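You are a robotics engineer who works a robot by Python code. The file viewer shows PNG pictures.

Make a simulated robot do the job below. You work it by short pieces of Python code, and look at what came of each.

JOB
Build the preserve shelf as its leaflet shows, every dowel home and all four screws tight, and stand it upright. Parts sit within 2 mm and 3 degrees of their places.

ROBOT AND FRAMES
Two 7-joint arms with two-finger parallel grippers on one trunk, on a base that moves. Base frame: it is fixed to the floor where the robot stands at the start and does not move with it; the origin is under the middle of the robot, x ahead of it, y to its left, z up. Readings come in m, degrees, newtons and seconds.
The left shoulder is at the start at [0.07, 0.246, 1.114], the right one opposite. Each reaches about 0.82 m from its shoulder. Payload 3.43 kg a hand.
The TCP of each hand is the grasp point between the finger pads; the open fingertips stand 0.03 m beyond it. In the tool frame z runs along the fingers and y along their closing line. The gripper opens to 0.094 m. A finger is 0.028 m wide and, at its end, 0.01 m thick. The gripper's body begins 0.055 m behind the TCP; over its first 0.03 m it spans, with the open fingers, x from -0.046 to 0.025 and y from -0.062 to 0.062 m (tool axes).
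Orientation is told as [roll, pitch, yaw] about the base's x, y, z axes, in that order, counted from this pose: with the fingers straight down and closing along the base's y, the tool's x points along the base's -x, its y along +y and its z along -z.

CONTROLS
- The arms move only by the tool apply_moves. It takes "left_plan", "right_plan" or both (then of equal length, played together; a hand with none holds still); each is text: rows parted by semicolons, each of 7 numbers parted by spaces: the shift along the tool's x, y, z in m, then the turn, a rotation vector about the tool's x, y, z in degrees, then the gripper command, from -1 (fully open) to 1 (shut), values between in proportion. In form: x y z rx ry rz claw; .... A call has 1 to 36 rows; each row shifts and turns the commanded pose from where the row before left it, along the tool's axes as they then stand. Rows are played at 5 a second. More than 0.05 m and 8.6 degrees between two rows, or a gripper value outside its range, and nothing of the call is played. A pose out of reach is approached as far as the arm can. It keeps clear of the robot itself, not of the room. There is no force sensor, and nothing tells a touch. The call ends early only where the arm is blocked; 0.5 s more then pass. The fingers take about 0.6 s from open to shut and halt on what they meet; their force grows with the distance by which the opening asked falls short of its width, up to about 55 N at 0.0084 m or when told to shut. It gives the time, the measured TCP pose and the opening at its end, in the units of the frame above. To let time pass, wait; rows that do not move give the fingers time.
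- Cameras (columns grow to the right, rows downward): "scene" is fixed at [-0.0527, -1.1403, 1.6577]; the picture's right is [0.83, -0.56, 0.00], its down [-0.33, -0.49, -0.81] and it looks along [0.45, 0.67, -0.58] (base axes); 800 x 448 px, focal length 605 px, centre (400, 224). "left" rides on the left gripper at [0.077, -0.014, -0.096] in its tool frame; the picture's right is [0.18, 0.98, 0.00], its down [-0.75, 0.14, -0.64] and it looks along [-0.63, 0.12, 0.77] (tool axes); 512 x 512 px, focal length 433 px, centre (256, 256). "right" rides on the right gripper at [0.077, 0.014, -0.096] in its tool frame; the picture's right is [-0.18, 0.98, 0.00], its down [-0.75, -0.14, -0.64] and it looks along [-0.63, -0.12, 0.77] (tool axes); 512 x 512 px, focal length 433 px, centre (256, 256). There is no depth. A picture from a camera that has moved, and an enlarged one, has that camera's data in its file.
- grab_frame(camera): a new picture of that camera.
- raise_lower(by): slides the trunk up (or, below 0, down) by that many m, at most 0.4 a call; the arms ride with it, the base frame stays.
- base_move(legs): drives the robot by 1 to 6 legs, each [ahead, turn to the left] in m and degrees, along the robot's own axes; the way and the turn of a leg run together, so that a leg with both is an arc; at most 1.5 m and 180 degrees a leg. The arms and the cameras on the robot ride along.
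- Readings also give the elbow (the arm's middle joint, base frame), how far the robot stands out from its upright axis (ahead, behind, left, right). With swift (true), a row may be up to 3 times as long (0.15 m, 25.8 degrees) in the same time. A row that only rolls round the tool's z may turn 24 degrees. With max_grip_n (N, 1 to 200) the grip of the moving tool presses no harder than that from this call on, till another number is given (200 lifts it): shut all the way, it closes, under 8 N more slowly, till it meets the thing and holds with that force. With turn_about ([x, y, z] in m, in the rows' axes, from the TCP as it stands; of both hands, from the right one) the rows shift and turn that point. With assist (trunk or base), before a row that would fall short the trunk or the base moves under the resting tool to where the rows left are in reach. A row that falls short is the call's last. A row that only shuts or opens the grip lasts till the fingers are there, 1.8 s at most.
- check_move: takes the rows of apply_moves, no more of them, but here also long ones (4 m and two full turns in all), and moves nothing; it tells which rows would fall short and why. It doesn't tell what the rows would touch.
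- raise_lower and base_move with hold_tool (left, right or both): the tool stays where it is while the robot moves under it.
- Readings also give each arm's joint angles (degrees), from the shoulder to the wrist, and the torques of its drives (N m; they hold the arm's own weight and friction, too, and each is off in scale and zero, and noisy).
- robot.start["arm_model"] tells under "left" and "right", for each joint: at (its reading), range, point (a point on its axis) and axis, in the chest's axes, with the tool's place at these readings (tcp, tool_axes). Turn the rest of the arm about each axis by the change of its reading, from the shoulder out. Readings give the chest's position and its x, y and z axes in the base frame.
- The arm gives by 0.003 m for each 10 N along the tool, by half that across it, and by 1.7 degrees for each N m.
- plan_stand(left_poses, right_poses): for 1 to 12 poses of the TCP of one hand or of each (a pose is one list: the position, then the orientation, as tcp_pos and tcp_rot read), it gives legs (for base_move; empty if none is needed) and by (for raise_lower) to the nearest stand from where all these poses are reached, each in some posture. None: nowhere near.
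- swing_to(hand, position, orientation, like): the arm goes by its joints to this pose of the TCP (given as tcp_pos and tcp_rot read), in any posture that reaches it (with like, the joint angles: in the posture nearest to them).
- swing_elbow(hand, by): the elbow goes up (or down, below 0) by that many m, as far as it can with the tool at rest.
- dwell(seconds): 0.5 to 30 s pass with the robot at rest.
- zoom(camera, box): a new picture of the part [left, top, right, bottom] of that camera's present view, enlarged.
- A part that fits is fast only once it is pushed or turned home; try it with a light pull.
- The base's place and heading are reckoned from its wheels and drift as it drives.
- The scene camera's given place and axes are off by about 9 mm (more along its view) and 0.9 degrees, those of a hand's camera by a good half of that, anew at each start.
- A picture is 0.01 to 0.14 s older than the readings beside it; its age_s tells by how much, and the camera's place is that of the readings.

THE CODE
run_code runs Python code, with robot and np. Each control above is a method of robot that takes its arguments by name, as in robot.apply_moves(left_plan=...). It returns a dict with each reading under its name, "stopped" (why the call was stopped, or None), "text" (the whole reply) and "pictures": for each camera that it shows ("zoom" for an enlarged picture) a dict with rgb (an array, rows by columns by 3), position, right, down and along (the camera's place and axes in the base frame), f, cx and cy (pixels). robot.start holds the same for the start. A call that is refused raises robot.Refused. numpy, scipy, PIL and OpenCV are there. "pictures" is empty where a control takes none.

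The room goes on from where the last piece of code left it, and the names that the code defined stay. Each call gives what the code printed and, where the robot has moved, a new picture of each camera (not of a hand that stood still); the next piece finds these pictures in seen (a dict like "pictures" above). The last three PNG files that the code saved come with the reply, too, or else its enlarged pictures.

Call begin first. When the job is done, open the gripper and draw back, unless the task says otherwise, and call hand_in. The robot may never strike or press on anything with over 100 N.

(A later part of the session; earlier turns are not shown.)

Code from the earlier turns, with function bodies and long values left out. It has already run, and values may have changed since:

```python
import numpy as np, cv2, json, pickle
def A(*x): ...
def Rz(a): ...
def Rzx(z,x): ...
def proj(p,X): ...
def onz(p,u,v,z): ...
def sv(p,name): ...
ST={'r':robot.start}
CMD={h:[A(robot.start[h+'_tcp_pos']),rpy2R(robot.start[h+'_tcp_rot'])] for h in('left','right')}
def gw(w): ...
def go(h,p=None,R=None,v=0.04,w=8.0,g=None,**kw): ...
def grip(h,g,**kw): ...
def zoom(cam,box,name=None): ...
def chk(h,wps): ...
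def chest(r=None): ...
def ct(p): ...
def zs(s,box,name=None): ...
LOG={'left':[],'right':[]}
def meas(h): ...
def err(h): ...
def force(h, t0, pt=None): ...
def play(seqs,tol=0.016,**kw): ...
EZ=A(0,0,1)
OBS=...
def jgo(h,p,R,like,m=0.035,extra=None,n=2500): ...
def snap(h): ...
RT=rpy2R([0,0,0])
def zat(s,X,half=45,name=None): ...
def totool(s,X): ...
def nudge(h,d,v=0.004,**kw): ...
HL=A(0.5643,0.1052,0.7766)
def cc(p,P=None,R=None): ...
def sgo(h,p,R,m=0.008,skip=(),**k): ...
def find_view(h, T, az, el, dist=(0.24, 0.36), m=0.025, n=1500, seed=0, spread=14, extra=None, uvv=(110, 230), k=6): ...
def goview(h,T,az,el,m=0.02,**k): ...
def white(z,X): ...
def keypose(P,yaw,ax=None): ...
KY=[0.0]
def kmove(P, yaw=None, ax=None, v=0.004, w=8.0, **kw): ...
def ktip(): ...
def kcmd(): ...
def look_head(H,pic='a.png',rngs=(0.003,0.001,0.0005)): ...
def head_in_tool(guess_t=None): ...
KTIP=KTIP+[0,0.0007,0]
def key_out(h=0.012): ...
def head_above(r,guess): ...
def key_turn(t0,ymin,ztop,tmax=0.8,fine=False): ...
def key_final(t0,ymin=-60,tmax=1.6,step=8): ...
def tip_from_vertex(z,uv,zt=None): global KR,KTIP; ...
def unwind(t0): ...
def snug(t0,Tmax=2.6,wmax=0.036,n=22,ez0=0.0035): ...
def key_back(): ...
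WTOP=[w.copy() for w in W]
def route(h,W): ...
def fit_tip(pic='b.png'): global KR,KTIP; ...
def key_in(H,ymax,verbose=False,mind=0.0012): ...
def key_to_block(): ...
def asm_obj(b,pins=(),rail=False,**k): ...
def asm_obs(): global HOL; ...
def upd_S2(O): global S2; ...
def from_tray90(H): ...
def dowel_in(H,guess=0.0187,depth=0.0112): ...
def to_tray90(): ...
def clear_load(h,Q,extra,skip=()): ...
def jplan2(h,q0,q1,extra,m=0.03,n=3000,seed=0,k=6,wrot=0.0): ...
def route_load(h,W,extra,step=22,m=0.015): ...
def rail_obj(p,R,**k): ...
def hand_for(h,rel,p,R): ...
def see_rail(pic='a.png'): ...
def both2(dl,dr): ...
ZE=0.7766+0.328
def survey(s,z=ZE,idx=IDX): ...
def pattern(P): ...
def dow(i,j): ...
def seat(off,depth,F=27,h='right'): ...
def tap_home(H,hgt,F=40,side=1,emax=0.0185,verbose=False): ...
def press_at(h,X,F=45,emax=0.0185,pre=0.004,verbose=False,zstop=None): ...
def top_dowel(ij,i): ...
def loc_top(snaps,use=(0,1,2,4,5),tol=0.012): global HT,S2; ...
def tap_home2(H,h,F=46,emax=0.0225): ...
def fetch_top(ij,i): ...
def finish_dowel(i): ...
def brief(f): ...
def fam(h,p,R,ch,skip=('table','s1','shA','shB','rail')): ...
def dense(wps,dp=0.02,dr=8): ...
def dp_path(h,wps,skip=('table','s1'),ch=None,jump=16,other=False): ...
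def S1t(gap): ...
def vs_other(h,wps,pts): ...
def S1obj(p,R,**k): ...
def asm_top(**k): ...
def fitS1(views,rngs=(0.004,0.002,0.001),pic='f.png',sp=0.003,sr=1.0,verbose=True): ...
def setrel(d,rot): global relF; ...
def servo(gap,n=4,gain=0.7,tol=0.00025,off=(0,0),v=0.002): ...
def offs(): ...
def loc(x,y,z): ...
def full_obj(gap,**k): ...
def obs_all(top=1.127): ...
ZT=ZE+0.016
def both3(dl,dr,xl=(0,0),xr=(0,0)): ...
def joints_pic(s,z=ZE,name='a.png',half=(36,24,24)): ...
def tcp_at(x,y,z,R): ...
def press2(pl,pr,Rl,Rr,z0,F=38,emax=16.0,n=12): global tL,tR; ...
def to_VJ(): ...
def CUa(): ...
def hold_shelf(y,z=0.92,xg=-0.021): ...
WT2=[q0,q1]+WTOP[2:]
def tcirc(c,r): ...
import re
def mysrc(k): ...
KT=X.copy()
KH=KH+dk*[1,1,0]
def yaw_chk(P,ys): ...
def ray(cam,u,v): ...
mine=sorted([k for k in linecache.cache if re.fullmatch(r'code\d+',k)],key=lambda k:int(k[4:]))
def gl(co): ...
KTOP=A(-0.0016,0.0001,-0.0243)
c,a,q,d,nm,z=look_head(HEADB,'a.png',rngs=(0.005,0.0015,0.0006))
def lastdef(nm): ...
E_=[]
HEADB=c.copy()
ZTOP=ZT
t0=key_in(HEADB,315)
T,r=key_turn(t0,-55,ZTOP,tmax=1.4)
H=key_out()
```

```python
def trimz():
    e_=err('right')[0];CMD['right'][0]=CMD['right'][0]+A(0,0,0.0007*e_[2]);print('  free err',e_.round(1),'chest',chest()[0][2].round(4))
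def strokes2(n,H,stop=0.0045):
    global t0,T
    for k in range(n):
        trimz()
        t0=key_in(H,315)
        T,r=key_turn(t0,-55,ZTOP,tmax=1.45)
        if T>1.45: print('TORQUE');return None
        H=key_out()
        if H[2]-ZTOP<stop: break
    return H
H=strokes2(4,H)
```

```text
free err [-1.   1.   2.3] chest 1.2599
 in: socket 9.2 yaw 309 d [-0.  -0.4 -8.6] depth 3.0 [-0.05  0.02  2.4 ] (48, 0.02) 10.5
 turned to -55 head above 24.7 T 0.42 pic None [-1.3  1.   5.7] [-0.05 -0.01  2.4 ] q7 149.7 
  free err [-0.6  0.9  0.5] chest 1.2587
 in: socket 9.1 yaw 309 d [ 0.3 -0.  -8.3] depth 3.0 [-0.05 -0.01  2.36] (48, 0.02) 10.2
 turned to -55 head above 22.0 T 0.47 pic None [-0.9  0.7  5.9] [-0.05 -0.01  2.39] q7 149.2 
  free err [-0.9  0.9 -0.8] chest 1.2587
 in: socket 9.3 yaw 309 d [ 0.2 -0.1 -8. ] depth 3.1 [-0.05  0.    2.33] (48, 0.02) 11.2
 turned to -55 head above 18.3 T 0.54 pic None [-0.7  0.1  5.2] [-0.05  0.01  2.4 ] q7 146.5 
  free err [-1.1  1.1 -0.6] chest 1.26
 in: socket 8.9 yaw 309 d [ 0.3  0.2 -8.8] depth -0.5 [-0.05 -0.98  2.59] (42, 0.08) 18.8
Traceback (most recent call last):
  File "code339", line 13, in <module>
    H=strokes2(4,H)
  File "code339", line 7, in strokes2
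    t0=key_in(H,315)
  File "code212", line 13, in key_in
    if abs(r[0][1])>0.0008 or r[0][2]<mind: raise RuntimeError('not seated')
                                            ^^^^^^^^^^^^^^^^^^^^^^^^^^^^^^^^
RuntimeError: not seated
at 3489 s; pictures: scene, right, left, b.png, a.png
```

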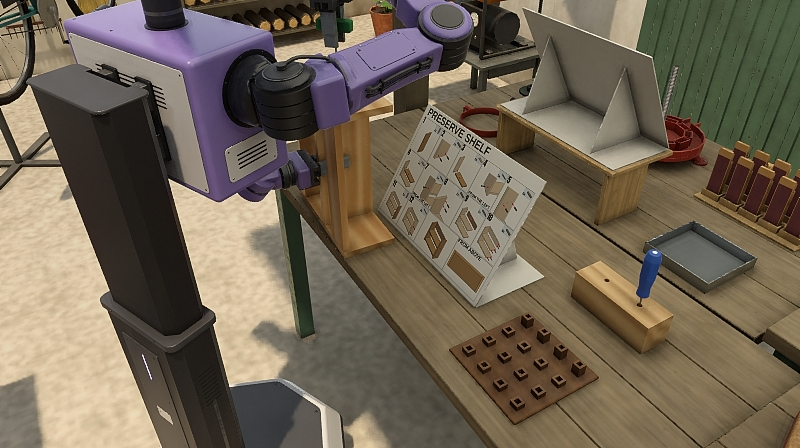

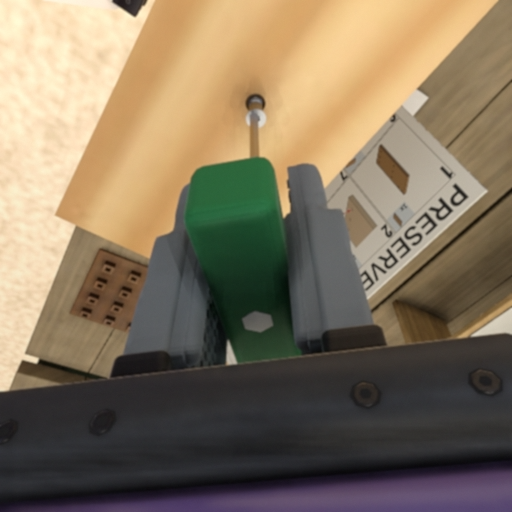

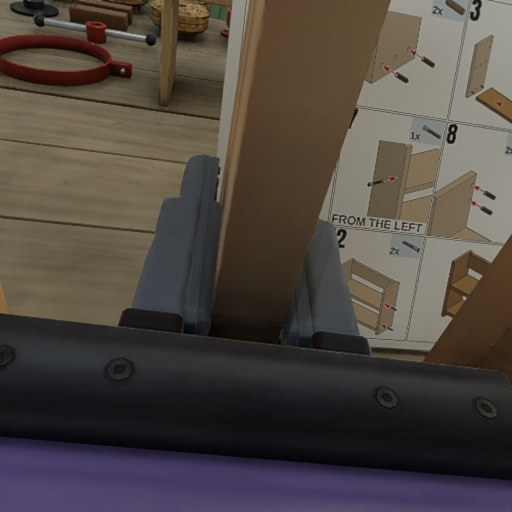

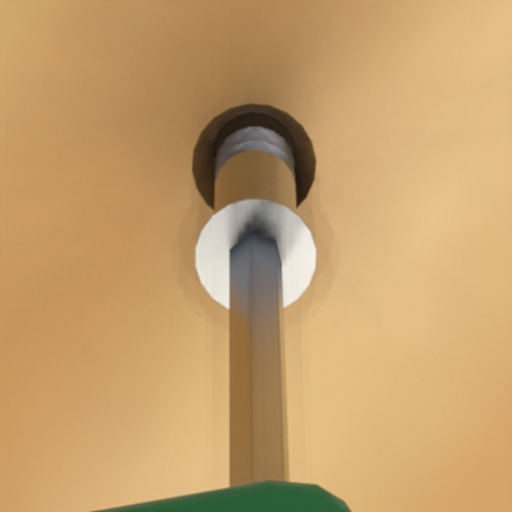

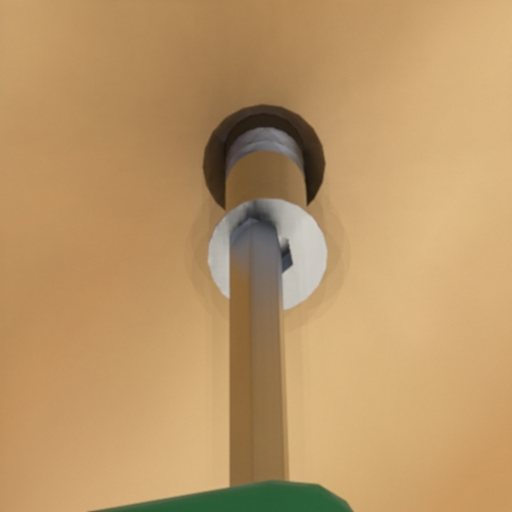

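```python
H=ktip().copy();P=kcmd()
kmove(A(P[0],P[1],H[2]+0.017),v=0.003)
old_=KTIP.copy();fit_tip('c.png');print((KTIP-old_)*1000)
if np.linalg.norm(KTIP-old_)>0.0007: KTIP=old_;KR=Rzx(KTIP-KTOP,[1,0,0])
def key_in2(H):
    for k in range(3):
        try: return key_in(H,315)
        except RuntimeError as e_:
            if 'not seated' not in str(e_) or k==2: raise
            print('missed, again');P=kcmd();kmove(A(P[0],P[1],H[2]+0.012),v=0.003)
def strokes2(n,H,stop=0.0045):
    global t0,T,HL
    for k in range(n):
        trimz()
        t0=key_in2(H)
        T,r=key_turn(t0,-55,ZTOP,tmax=1.45)
        if T>1.45: print('TORQUE');return None
        H=key_out();HL=H
        if H[2]-ZTOP<stop: break
    return H
H=strokes2(5,H)
```

```text
tip [  2.019   -0.0156 105.8975] 20 0.34
[ 0.1685 -0.0113  0.    ]
  free err [ 0.4  0.7 -2.4] chest 1.2583
 in: socket 9.2 yaw 309 d [ 0.1  0.3 -8.1] depth 2.1 [-0.06 -0.03  2.73] (45, 0.03) 7.7
 turned to -55 head above 15.6 T 0.70 pic None [0.3 1.1 5.8] [-0.05  0.03  2.47] q7 147.7 
  free err [-0.1  1.3  0.6] chest 1.2593
 in: socket 10.2 yaw 310 d [ 0.2  0.3 -7.8] depth 2.0 [-0.05  0.02  2.38] (48, 0.02) 11.1
 turned to -55 head above 13.3 T 0.74 pic None [-0.5  0.   5.9] [-0.05  0.01  2.41] q7 148.5 
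  free err [ 1.  -2.  -0.6] chest 1.2597
 in: socket 9.5 yaw 310 d [ 0.4  0.1 -8.6] depth 1.2 [-0.05 -0.83  2.44] (42, 0.07) 15.5
missed, again
 in: socket 9.0 yaw 309 d [ 0.1 -0.3 -7.3] depth 2.6 [-0.05  0.01  2.36] (48, 0.01) 7.3
 turned to -55 head above 9.5 T 0.74 pic 9.9 [ 0.6 -0.8  4.7] [-0.06  0.01  2.39] q7 145.4 
  free err [ 0.7 -0.7 -1. ] chest 1.2592
 in: socket 9.5 yaw 309 d [-0.3 -0.2 -8.2] depth 1.9 [-0.06  0.01  2.34] (47, 0.02) 10.9
 turned to -55 head above 7.0 T 0.86 pic 7.0 [ 0.5 -0.5  5.4] [-0.06 -0.    2.36] q7 145.9 
  free err [ 1.5 -1.5 -1.5] chest 1.2591
 in: socket 10.0 yaw 310 d [-0.3 -0.3 -8.7] depth 3.6 [-0.06 -0.    2.31] (48, 0.01) 8.0
 turned to -55 head above 3.9 T 1.13 pic 4.0 [ 0.2 -1.1  5.6] [-0.06  0.02  2.37] q7 144.9 [(190, 1.06), (70, 1.11), (30, 1.14), (-10, 1.11), (-50, 1.14), (-55, 1.13)]
at 3636 s; pictures: scene, right, c.png, a.png, b.png
```

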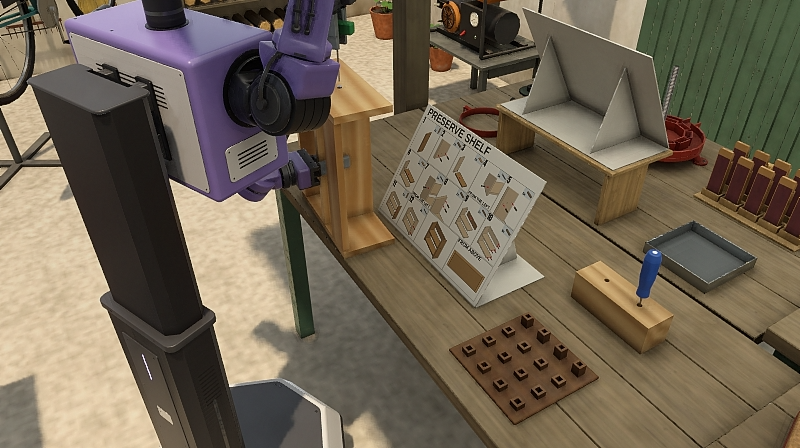

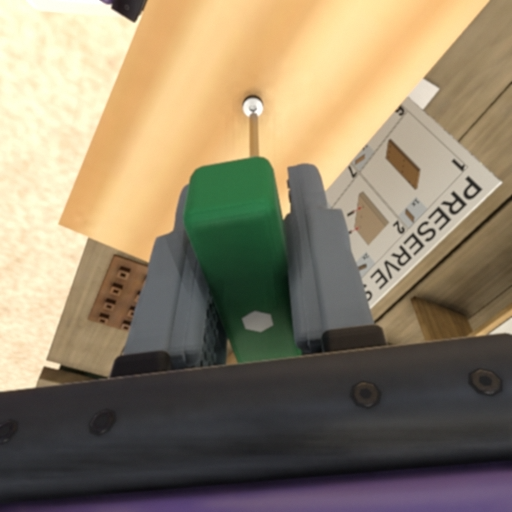

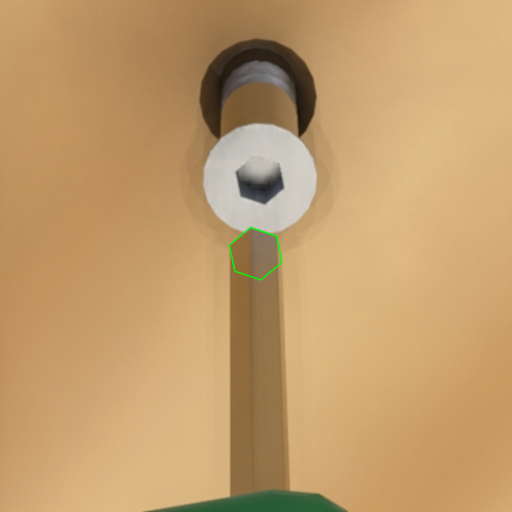

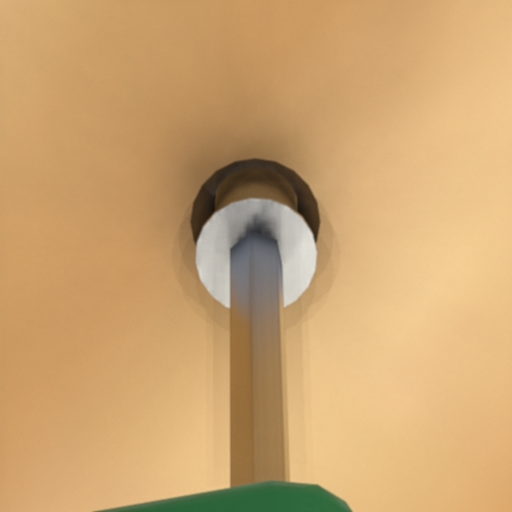

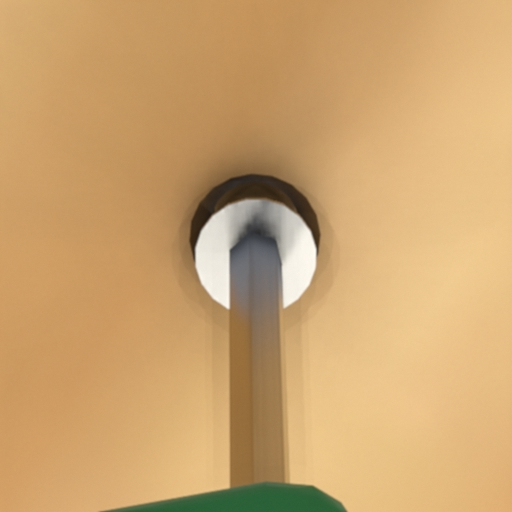

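```python
trimz();t0=key_in2(H);T,r=key_turn(t0,-55,ZTOP,tmax=1.45)
if T<1.45:
    H=key_out();trimz()
    kmove(H+[0,0,0.017],290,v=0.003);trimz()
    t0=key_in2(H);T,r=key_final(t0,ymin=-55,tmax=1.55)
print(T,KY,err('left'),err('right'))
```

```text
free err [ 0.7 -0.8 -2. ] chest 1.259
 in: socket 10.5 yaw 311 d [-0.   0.1 -7.7] depth 2.9 [-0.06  0.01  2.31] (47, 0.02) 8.4
 turned to -55 head above 0.5 T 1.12 pic 0.9 [ 0.  -0.8  5.7] [-0.06  0.15  2.71] q7 144.6 [(271, 0.99), (231, 1.02), (191, 1.04), (151, 1.07), (139, 1.09), (127, 1.08), (115, 1.06), (103, 1.07), (91, 1.05), (79, 1.08), (67, 1.09), (55, 1.07), (43, 1.06), (31, 1.09), (19, 1.11), (7, 0.99), (-5, 1.13), (-17, 1.09), (-29, 1.1), (-41, 1.1), (-53, 1.15), (-55, 1.12)]
  free err [-0.5 -1.2 -1.4] chest 1.2598
  free err [ 0.7 -1.  -2.8] chest 1.2614
 in: socket 11.1 yaw 311 d [-0.2 -0.3 -7.7] depth 2.9 [-0.06  0.04  2.64] (48, 0.02) 9.1
[(303, 1.21, -0.4, 25.7), (295, 1.19, -0.5, 25.7), (287, 1.23, -0.5, 25.7), (279, 1.22, -0.5, 25.7), (271, 1.14, -0.5, 25.7), (263, 1.19, -0.5, 25.7), (255, 1.12, -0.5, 25.7), (247, 1.24, -0.5, 25.7), (239, 1.22, -0.5, 25.7), (231, 1.21, -0.6, 25.7), (223, 1.22, -0.6, 25.7), (215, 1.25, -0.5, 25.7), (207, 1.19, -0.6, 25.7), (199, 1.21, -0.5, 25.7), (191, 1.2, -0.5, 25.7), (183, 1.44, -0.5, 25.7), (175, 1.44, -0.5, 25.7), (167, 2.01, -0.6, 25.6)]
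pic -0.0002541918735525326 [-0.0579 -0.0926  2.6801]
2.01 [np.float64(167.10947927803028)] (array([-0.8071, -0.2796,  2.1147]), array([-0.015 , -0.1192, -0.6499])) (array([ 0.4753, -1.2932,  6.5636]), array([-0.3009, -0.0573,  3.5548]))
at 3711 s; pictures: scene, right, left, a.png, b.png
```

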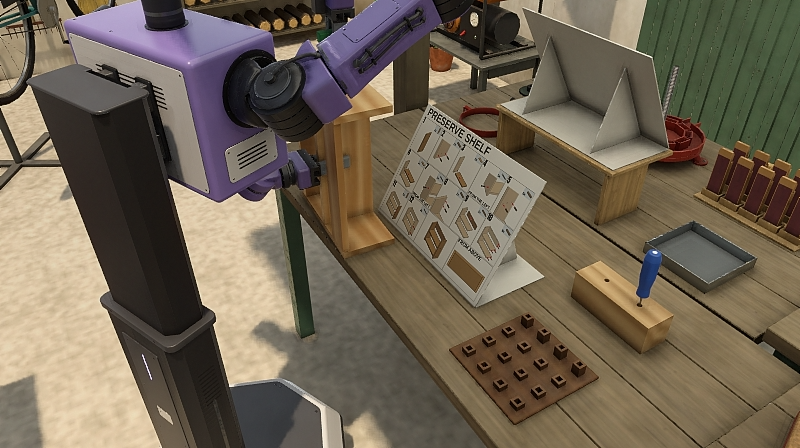

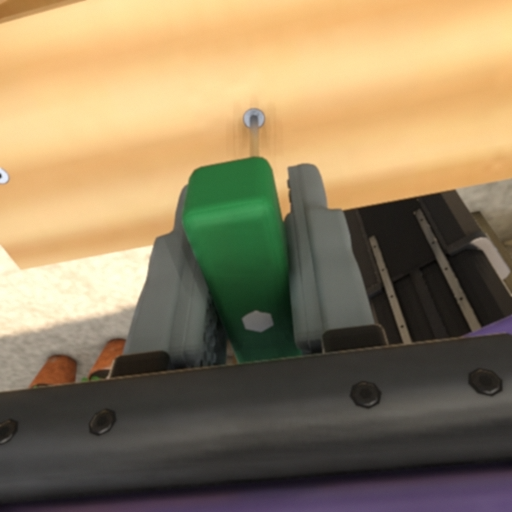

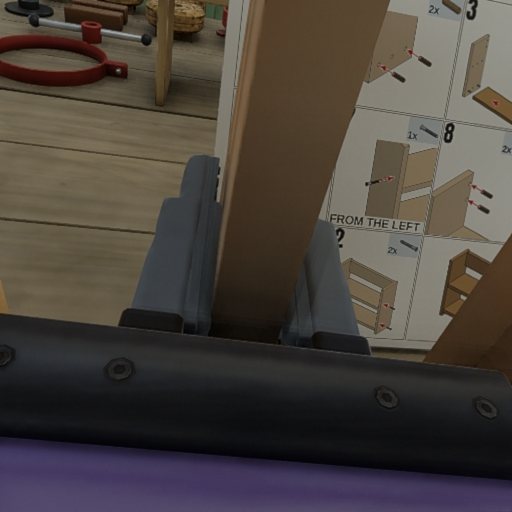

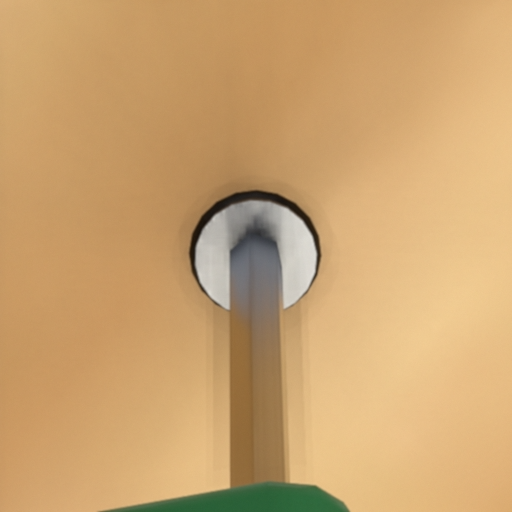

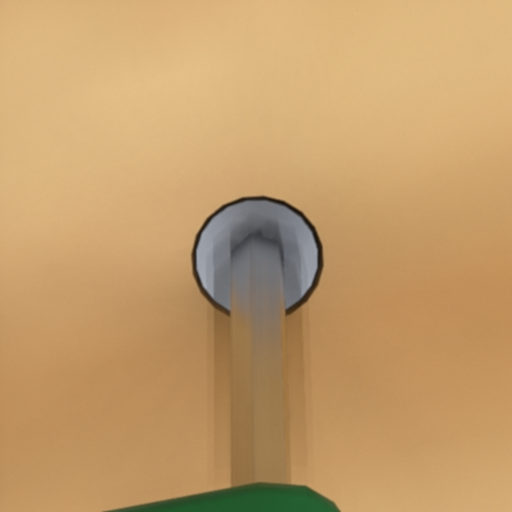

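```python
kmove(kcmd()+[0,0,0.0025],v=0.002)
snug(t0,2.6,n=30)
r=head_in_tool();print(head_above(r,0.0),r[0]*1000);sv(r[3],'b.png')
```

```text
164.1 2.04 [-0.  -0.3 -1.1] 0.0257 0.0204 [ 0.4 -2.3  4.9]
161.1 2.23 [-0.1 -0.2 -1.6] 0.0259 0.0202 [ 0.7 -2.1  4.2]
158.1 2.1 [ 0.  -0.2 -1.9] 0.0259 0.0202 [ 0.8 -2.1  3.7]
155.1 2.23 [ 0.  -0.1 -2. ] 0.0265 0.0202 [ 0.9 -2.8  3.7]
152.1 2.37 [-0.  -0.2 -2. ] 0.0278 0.0202 [ 0.9 -2.6  3.5]
149.1 2.44 [-0.  -0.1 -2.2] 0.0285 0.0202 [ 0.8 -2.7  3.4]
146.1 2.31 [-0.  -0.1 -2.4] 0.0289 0.0202 [ 0.9 -2.3  2.9]
143.1 2.66 [-0.  -0.  -2.5] 0.0297 0.0202 [ 0.8 -2.5  3. ]
140.1 2.78 [-0.  -0.1 -2.5] 0.0304 0.0202 [ 0.5 -2.2  3.1]
-0.00034675188374608983 [-0.0579 -0.4709  4.6307]
at 3719 s; pictures: scene, right, left, b.png
```

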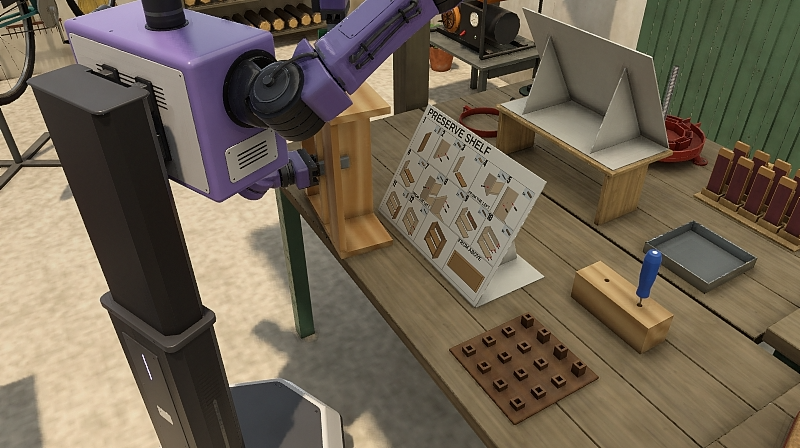

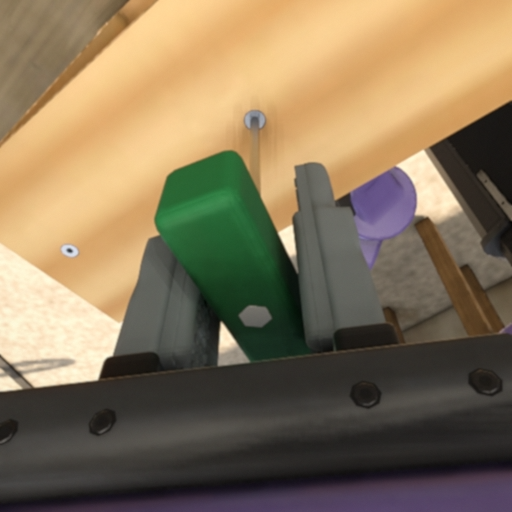

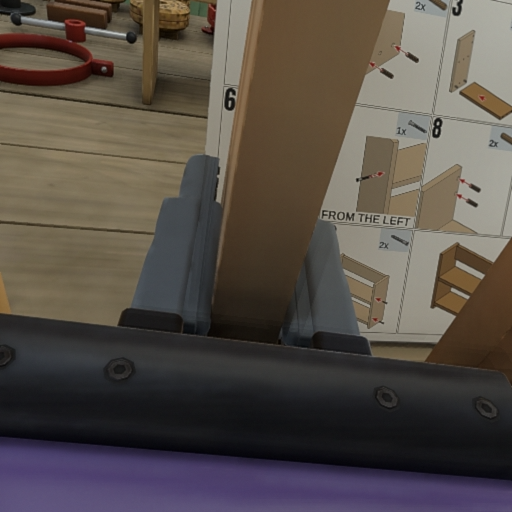

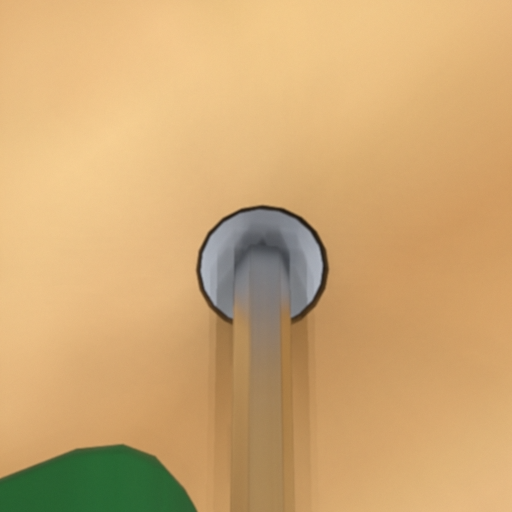

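```python
unwind(t0)
H=key_out(0.02);print(H,err('right'),err('left'))
slip=ZT-0.0003-H[2];print('slip',slip*1000)
nudge('right',[0,0,0.03],v=0.01);OBS.pop('scB')
HB=A(H[0],H[1],ZT-0.0003)
c,a,q,d,nm,z=look_head(HB,None);print('socket',a,c,nm)
s=snap('right');zB=zat(s,c,20,'a.png')
c0_=ct(s);u=proj(c0_,KTOP);z=zs(s,[u[0]-45,u[1]-45,u[0]+45,u[1]+45],'b.png')
u=proj(c0_,KTIP);z2=zs(s,[u[0]-43,u[1]-43,u[0]+43,u[1]+43],'c.png')
```

```text
unwound at 155.1 0.21 0.0256
[ 0.5208 -0.028   1.1177] (array([ 2.2492, -1.3598, -1.1574]), array([-0.6156,  0.4977, -0.4895])) (array([-0.3018, -0.2579,  2.7779]), array([-0.005 , -0.2096, -0.9111]))
slip 2.6402451842952868
socket 41.15917266642097 [ 0.5223 -0.0274  1.1203] (48, 0.03)
at 3727 s; pictures: scene, right, left, a.png, b.png, c.png
```

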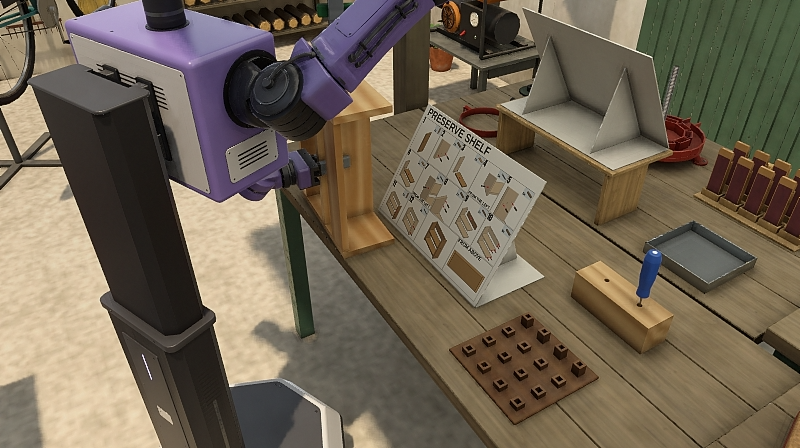

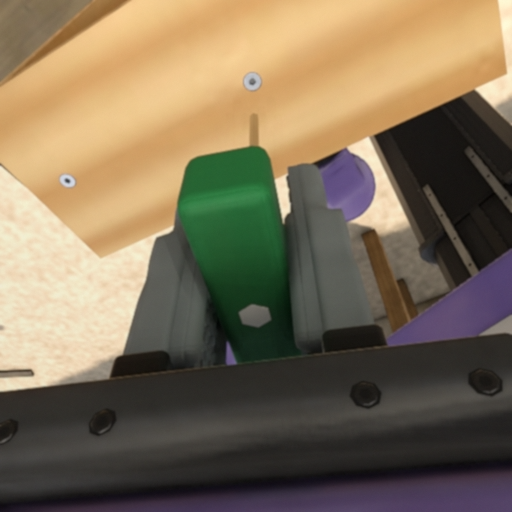

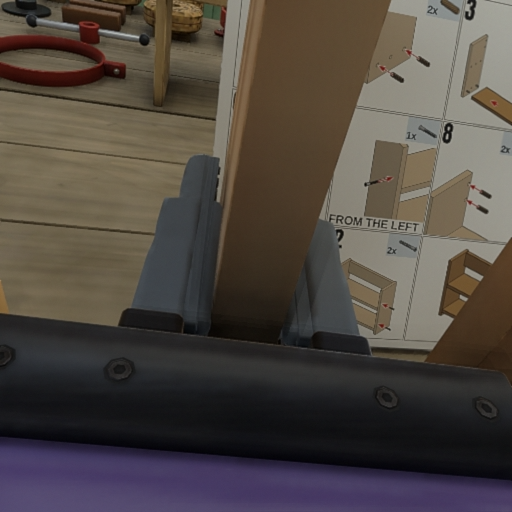

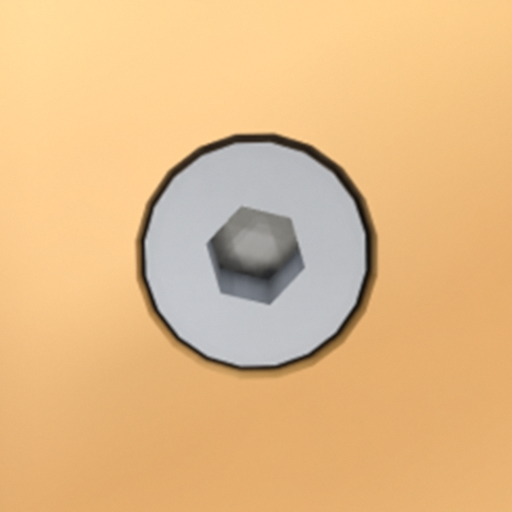

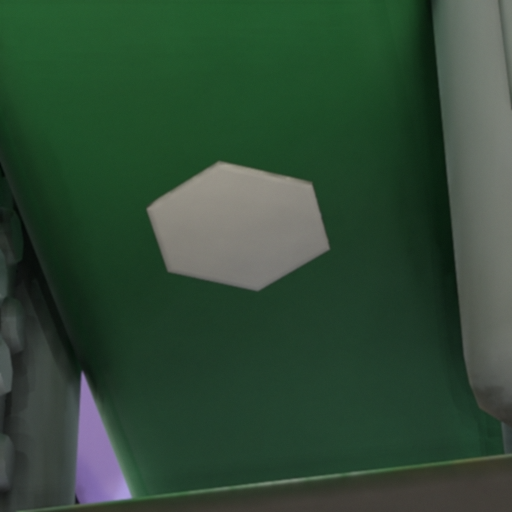

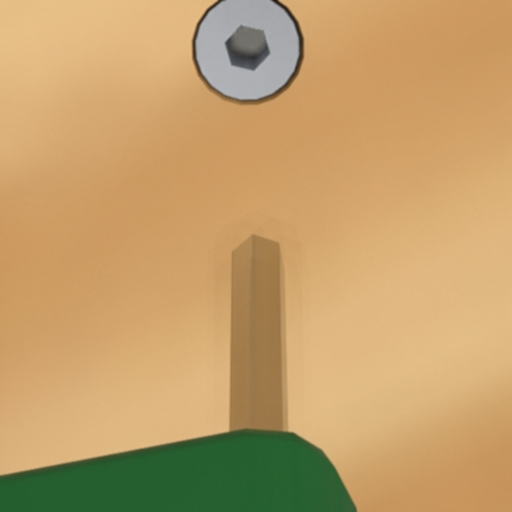

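```python
KTOP=onz(ct(z),238.3,226.3,KTOP[2]-slip);print(KTOP*1000)
tip_from_vertex(z2,(253,234),KTOP[2]+0.1302);fit_tip('c.png')
CMD['right'][0]=CMD['right'][0]+err('right')[0]/1000*0.7
kmove(kcmd()+[0,0,0.02],0,v=0.01)
print(kcmd(),ST['r']['right_joint angles'])
key_back()
d=key_to_block();print(d*1000)
```

```text
[  3.4841   0.196  -26.9402]
tip [  2.7681   0.2333 103.2598]
tip [  2.7709   0.2366 103.2598] 20 0.15
[ 0.523  -0.0263  1.19  ] [157.2, 18.8, 52.5, 100.8, 0.6, -97.3, 104.7]
[152.6, 21.3, 48.3, 92.2, -2.1, -102.6, 98.5]
right q [150.8, 43.0, 43.7, 94.0, -14.4, -110.5, 89.9] elbow [0.4698, -0.4483, 1.446] (array([0.6367, 0.8898, 0.9611]), array([ 0.0292, -0.109 , -0.2057]))
right q [156.5, 58.6, 23.6, 91.8, -29.1, -103.9, 66.7] elbow [0.4517, -0.5154, 1.3962] (array([0.1455, 0.1022, 0.5847]), array([-0.0381, -0.1847, -0.028 ]))
tip [  2.7567   0.2127 103.2598] 20 0.29
[ 0.8165 -0.5846  0.8306] 48 0.01 [ -1.1  -1.1 -44.7]
[ 0.8158 -0.5848  0.8306] 46 0.03 [  0.1   0.5 -16.7]
[  0.0872   0.5284 -16.7282]
at 3741 s; pictures: scene, right, left, c.png, b.png, a.png
```

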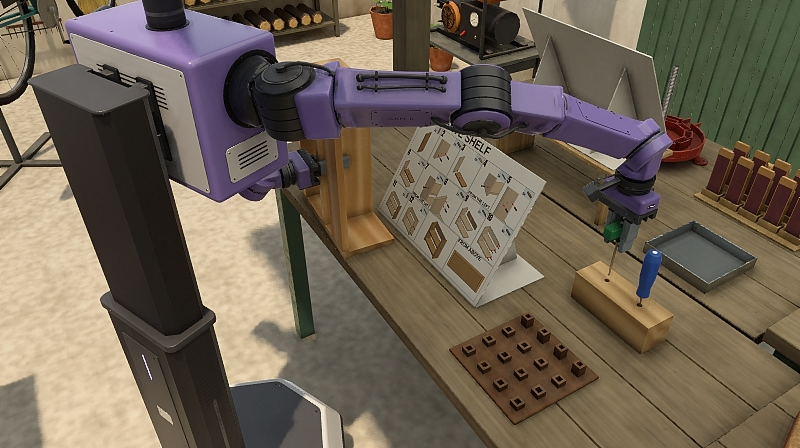

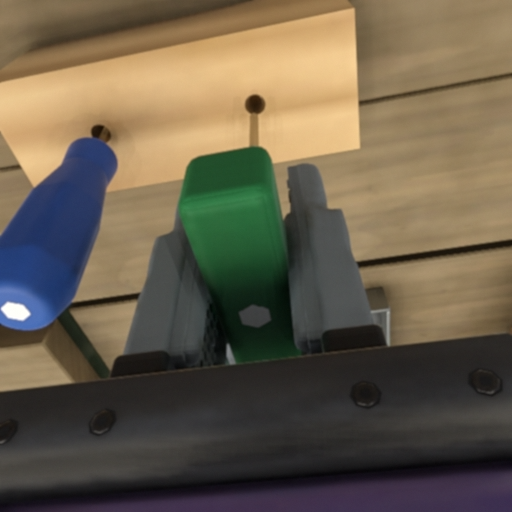

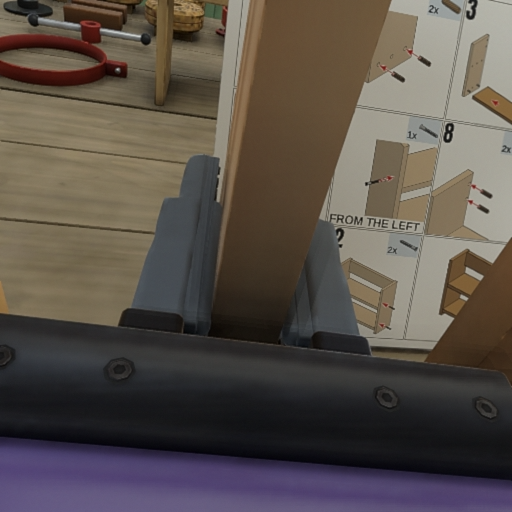

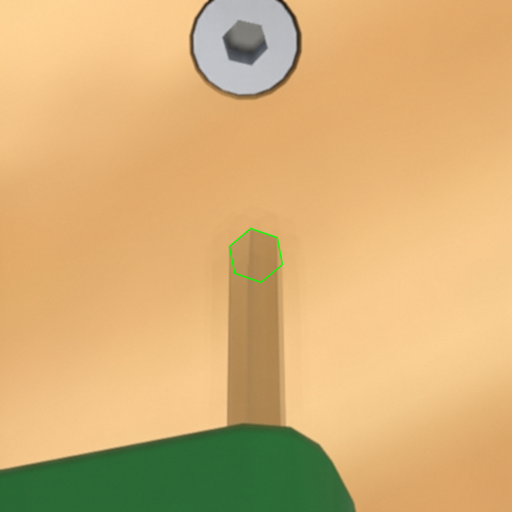

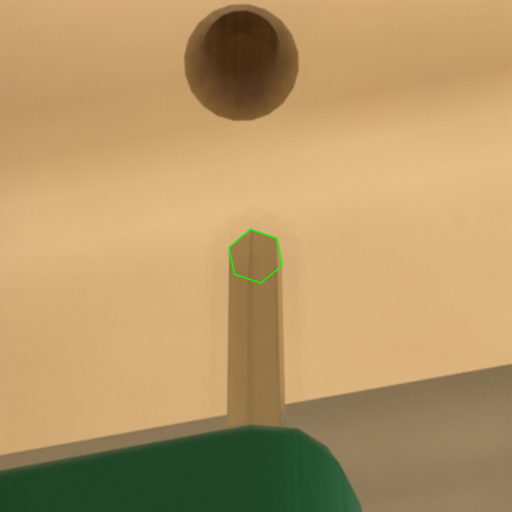

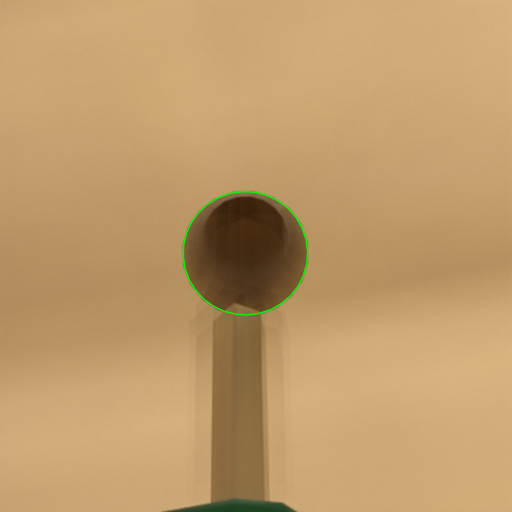

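```python
s=snap('right');cam=cc(s)
hb=onz(cam,101,133,0.8306);print(hb,hb-KH)
zs_=np.linspace(0.88,0.99,111);dd_=[np.linalg.norm((onz(cam,14,311,z_)-hb)[:2]) for z_ in zs_];zt=zs_[np.argmin(dd_)];print(zt,min(dd_),onz(cam,14,311,zt))
print(totool(s,hb),np.linalg.norm(onz(cam,76,285,zt-0.01)-onz(cam,14,311,zt)))
print(chk('right',[keypose(A(KH[0],KH[1],0.768),-3)]))
```

```text
[ 0.8112 -0.6696  0.8306] [-0.005  -0.0856  0.    ]
0.957 0.006512263985517074 [ 0.8164 -0.6656  0.957 ]
[ 0.0029 -0.0841  0.1202] 0.02022517757036461
every row is in reach
at 3741 s; pictures: scene
```

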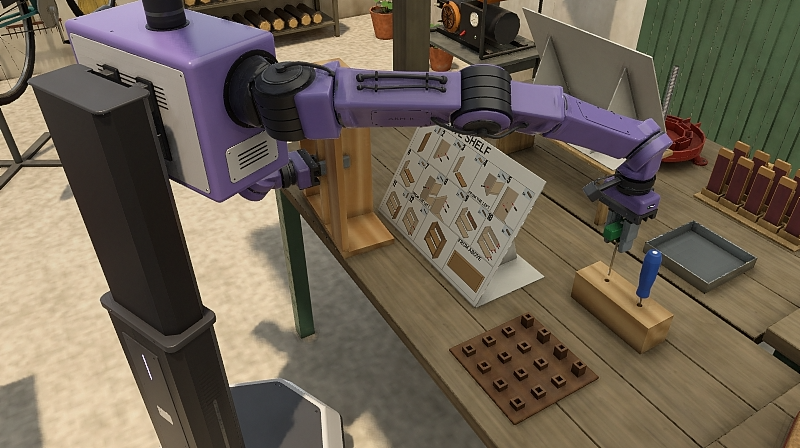

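```python
P=kcmd();zb=P[2]+d[2]-(KH[2]-0.7668);print(P,zb)
for z_ in np.linspace(P[2],zb+0.011,5)[1:]:
    kmove(A(P[0],P[1],z_),v=0.004);e=err('right')[0];print(round(z_,4),e.round(1))
    if e[2]>3.5: break
zoom('scene',[570,190,710,330],'a.png');
s=snap('right');print(meas('right')[0])
```

```text
[ 0.8152 -0.5851  0.8468] 0.7663465171024774
0.8295 [ 0.5  0.  -0.3]
0.8121 [ 0.3 -0.8 -0.6]
0.7947 [ 0.6 -1.5 -0.6]
0.7773 [-0.1 -0.8 -0.4]
[ 0.8184 -0.5862  0.8802]
at 3747 s; pictures: scene, right, a.png
```

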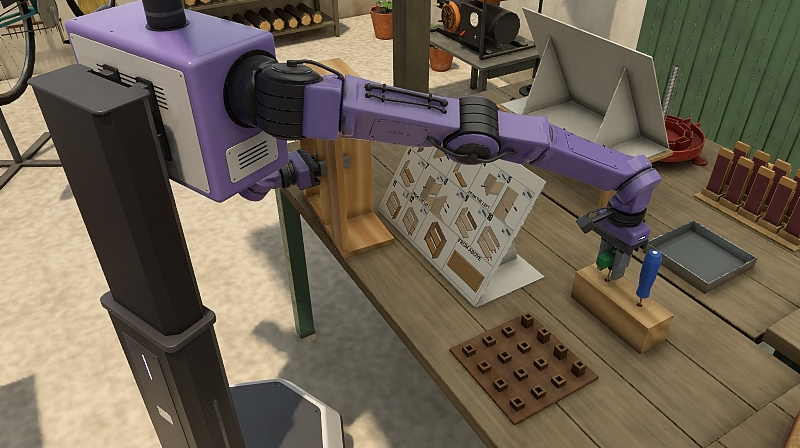

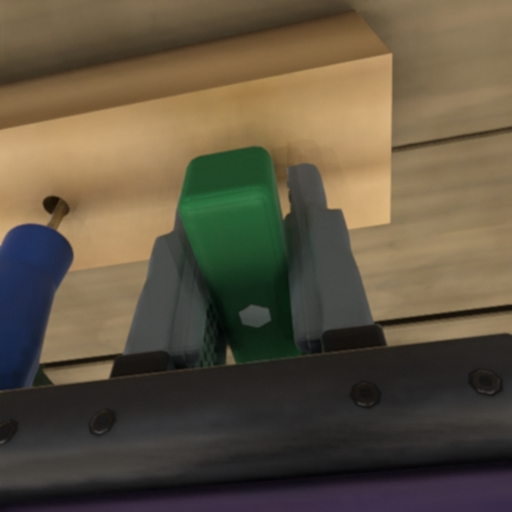

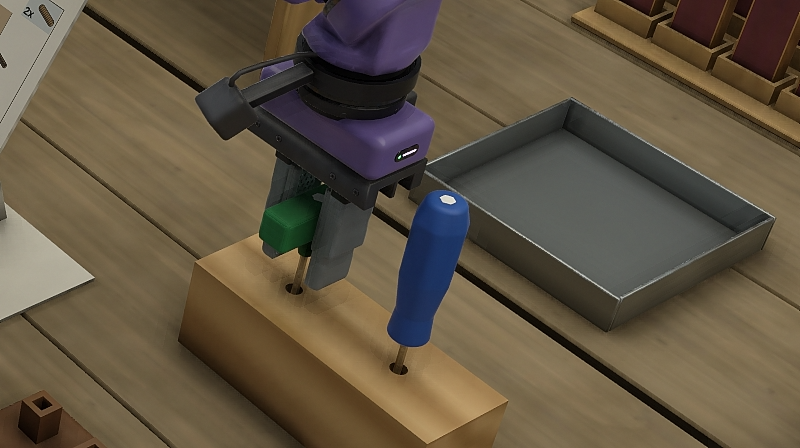

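```python
for z_ in (zb+0.006,zb+0.001):
    kmove(A(P[0],P[1],z_),v=0.002);e=err('right')[0];print(round(z_,4),e.round(1))
    if e[2]>3: break
grip('right',gw(0.03));grip('right',gw(0.045));go('right')
nudge('right',[0,0,0.07],v=0.008)
s=snap('right');z=zat(s,KT,45);X=onz(cc(z),*white(z,KT),KT[2]);print('top',X,X-KT)
sgo('right',A(0.80,-0.58,1.03),RT,skip=('tools',))
zoom('scene',[570,190,710,330],'a.png');
```

```text
0.7723 [-0.4 -0.6 -1.1]
0.7673 [-1.2  0.9  1.4]
blob [  160   192   128   118 10615]
top [ 0.815  -0.5872  0.8971] [-0.0009 -0.002   0.    ]
at 3754 s; pictures: scene, right, left, a.png
```

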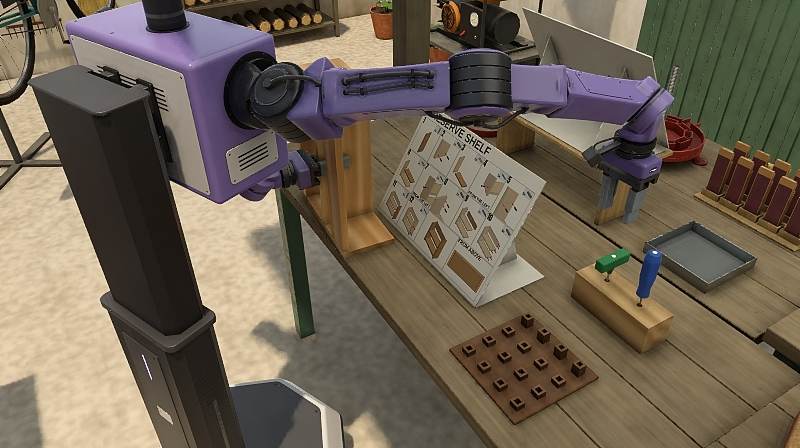

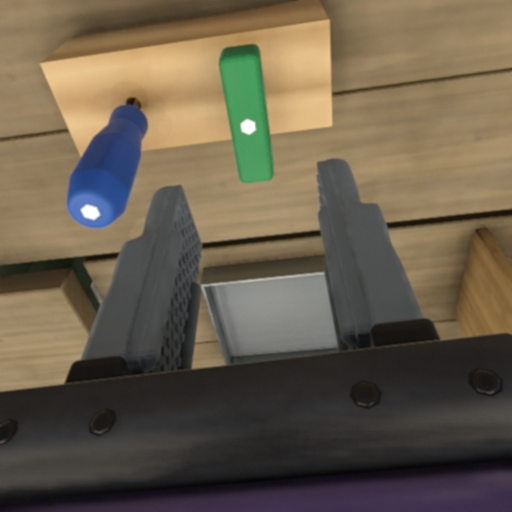

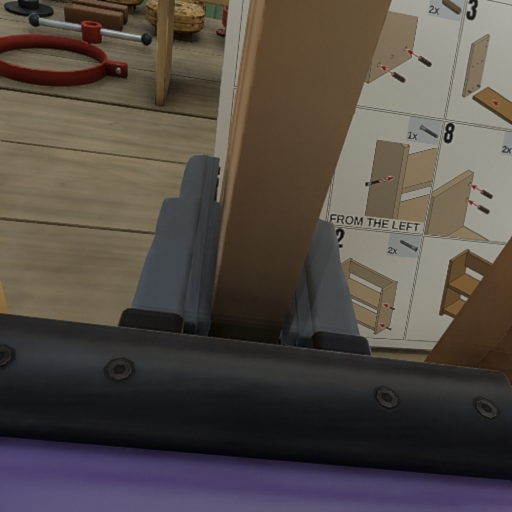

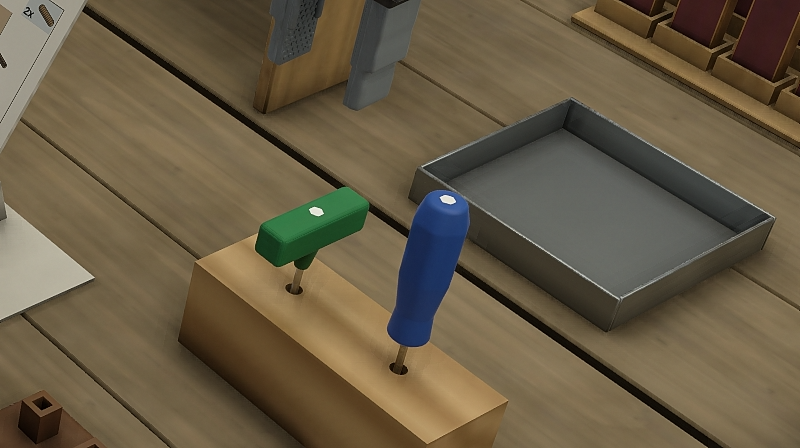

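```python
qT=WTOP[-1]
jgo('right',A(0.57,-0.56,0.95),RT,qT,m=0.05)
grip('right',-1)
pm,Rm=meas('left');yawB=np.degrees(np.arctan2(Rm[1,2],Rm[0,2]))
S2=A(*(c-Rz(yawB)@A(0,-0.018,0))[:2],0.7766,yawB);obs_all(1.122);print(S2)
T=loc(-0.057,-0.13,ZE)
for az,el in ((-70,-3),(-60,0),(-85,-3),(-50,0)):
    V=find_view('right',T,az,el,dist=(0.24,0.40),m=0.03,spread=7)
    print(az,el,[(v[2],v[0].round(2).tolist()) for v in V[:2]])
```

```text
goal [156.  39. -52. 115.  -0. -24. -28.] 0.0 {'leaflet': 0.081, 'table': 0.137, 'tray': 0.095, 'tools': 0.161, 'post': 0.923, 'riser': 0.403, 'bench': 0.32, 'shA': 0.509, 'shB': 0.387, 'rail': 0.296, 's1': 0.279, 'chest': 0.194, 'col': 0.225, 'other': 0.398}
plan clear 0.03 want 0.03 tcp box [ 0.57 -0.58  0.95] [ 0.8  -0.56  1.04]
right q [156.7, 38.9, -52.1, 114.7, -0.6, -24.4, -28.1]
[ 0.5244 -0.0095  0.7766 -6.8864]
-70 -3 [((-71, -4, 0.25), [0.51, -0.23, 1.1]), ((-71, -1, 0.25), [0.53, -0.24, 1.12])]
-60 0 [((-60, 1, 0.25), [0.51, -0.24, 1.07]), ((-62, 0, 0.3), [0.55, -0.27, 1.12])]
-85 -3 [((-85, -3, 0.24), [0.48, -0.24, 1.07]), ((-86, -4, 0.25), [0.48, -0.24, 1.1])]
-50 0 [((-50, -1, 0.25), [0.52, -0.24, 1.08]), ((-47, 1, 0.24), [0.51, -0.23, 1.1])]
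at 3762 s; pictures: scene, right, left
```

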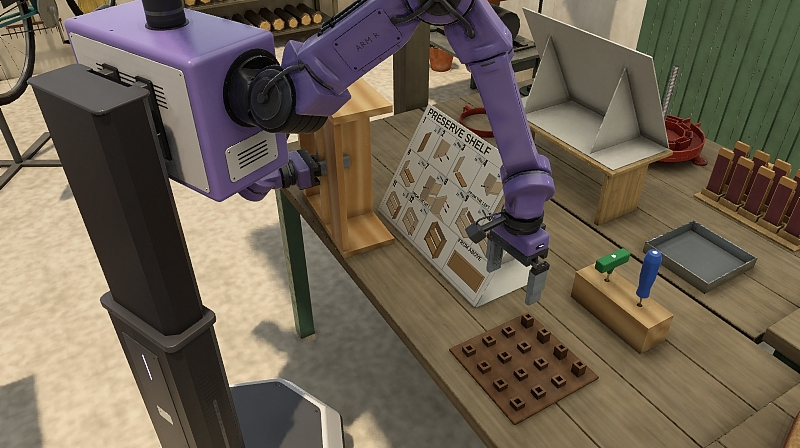

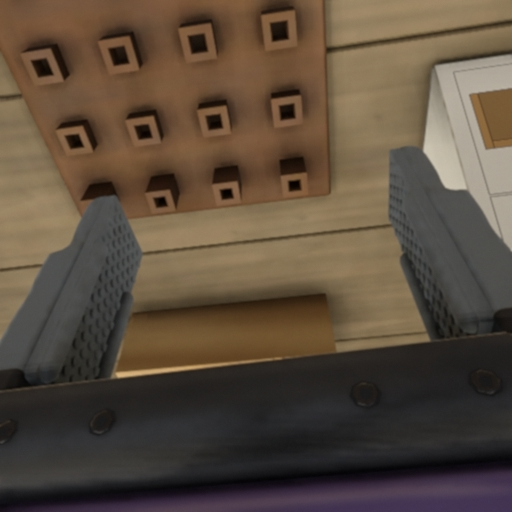

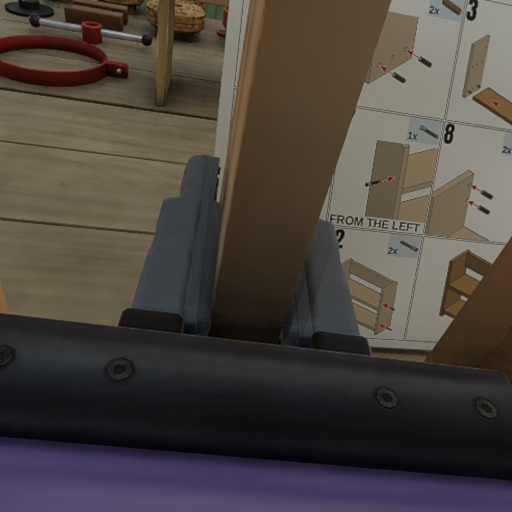

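```python
route('right',WT2[::-1][1:4])
goview('right',T,-75,-2,m=0.03,dist=(0.27,0.36),spread=7)
s=snap('right');print(cc(s)['position'],ST['r']['right_joint angles'])
ims=[]
for X,hf in ((loc(-0.057,-0.135,ZE),30),(loc(-0.04,-0.026,ZE),30),(loc(0.04,-0.026,ZE),30)):
    zz=zat(s,X,hf);cam=cc(zz);print(np.linalg.norm(proj(cam,X)-proj(cam,X+EZ*0.001)).round(1));ims.append(zz['rgb'])
sv(np.concatenate(ims,1),'a.png')
```

```text
right q [158.3, 40.4, -1.6, 118.6, -18.9, -87.2, -6.5]
view (-76, -3, 0.27) tcp [ 0.509 -0.263  1.104] clear 0.064
[ 0.5199 -0.3975  1.09  ] [168.3, 46.0, -28.7, 124.9, 38.4, -85.1, -78.9]
13.9
10.0
10.5
at 3768 s; pictures: scene, right, left, a.png
```

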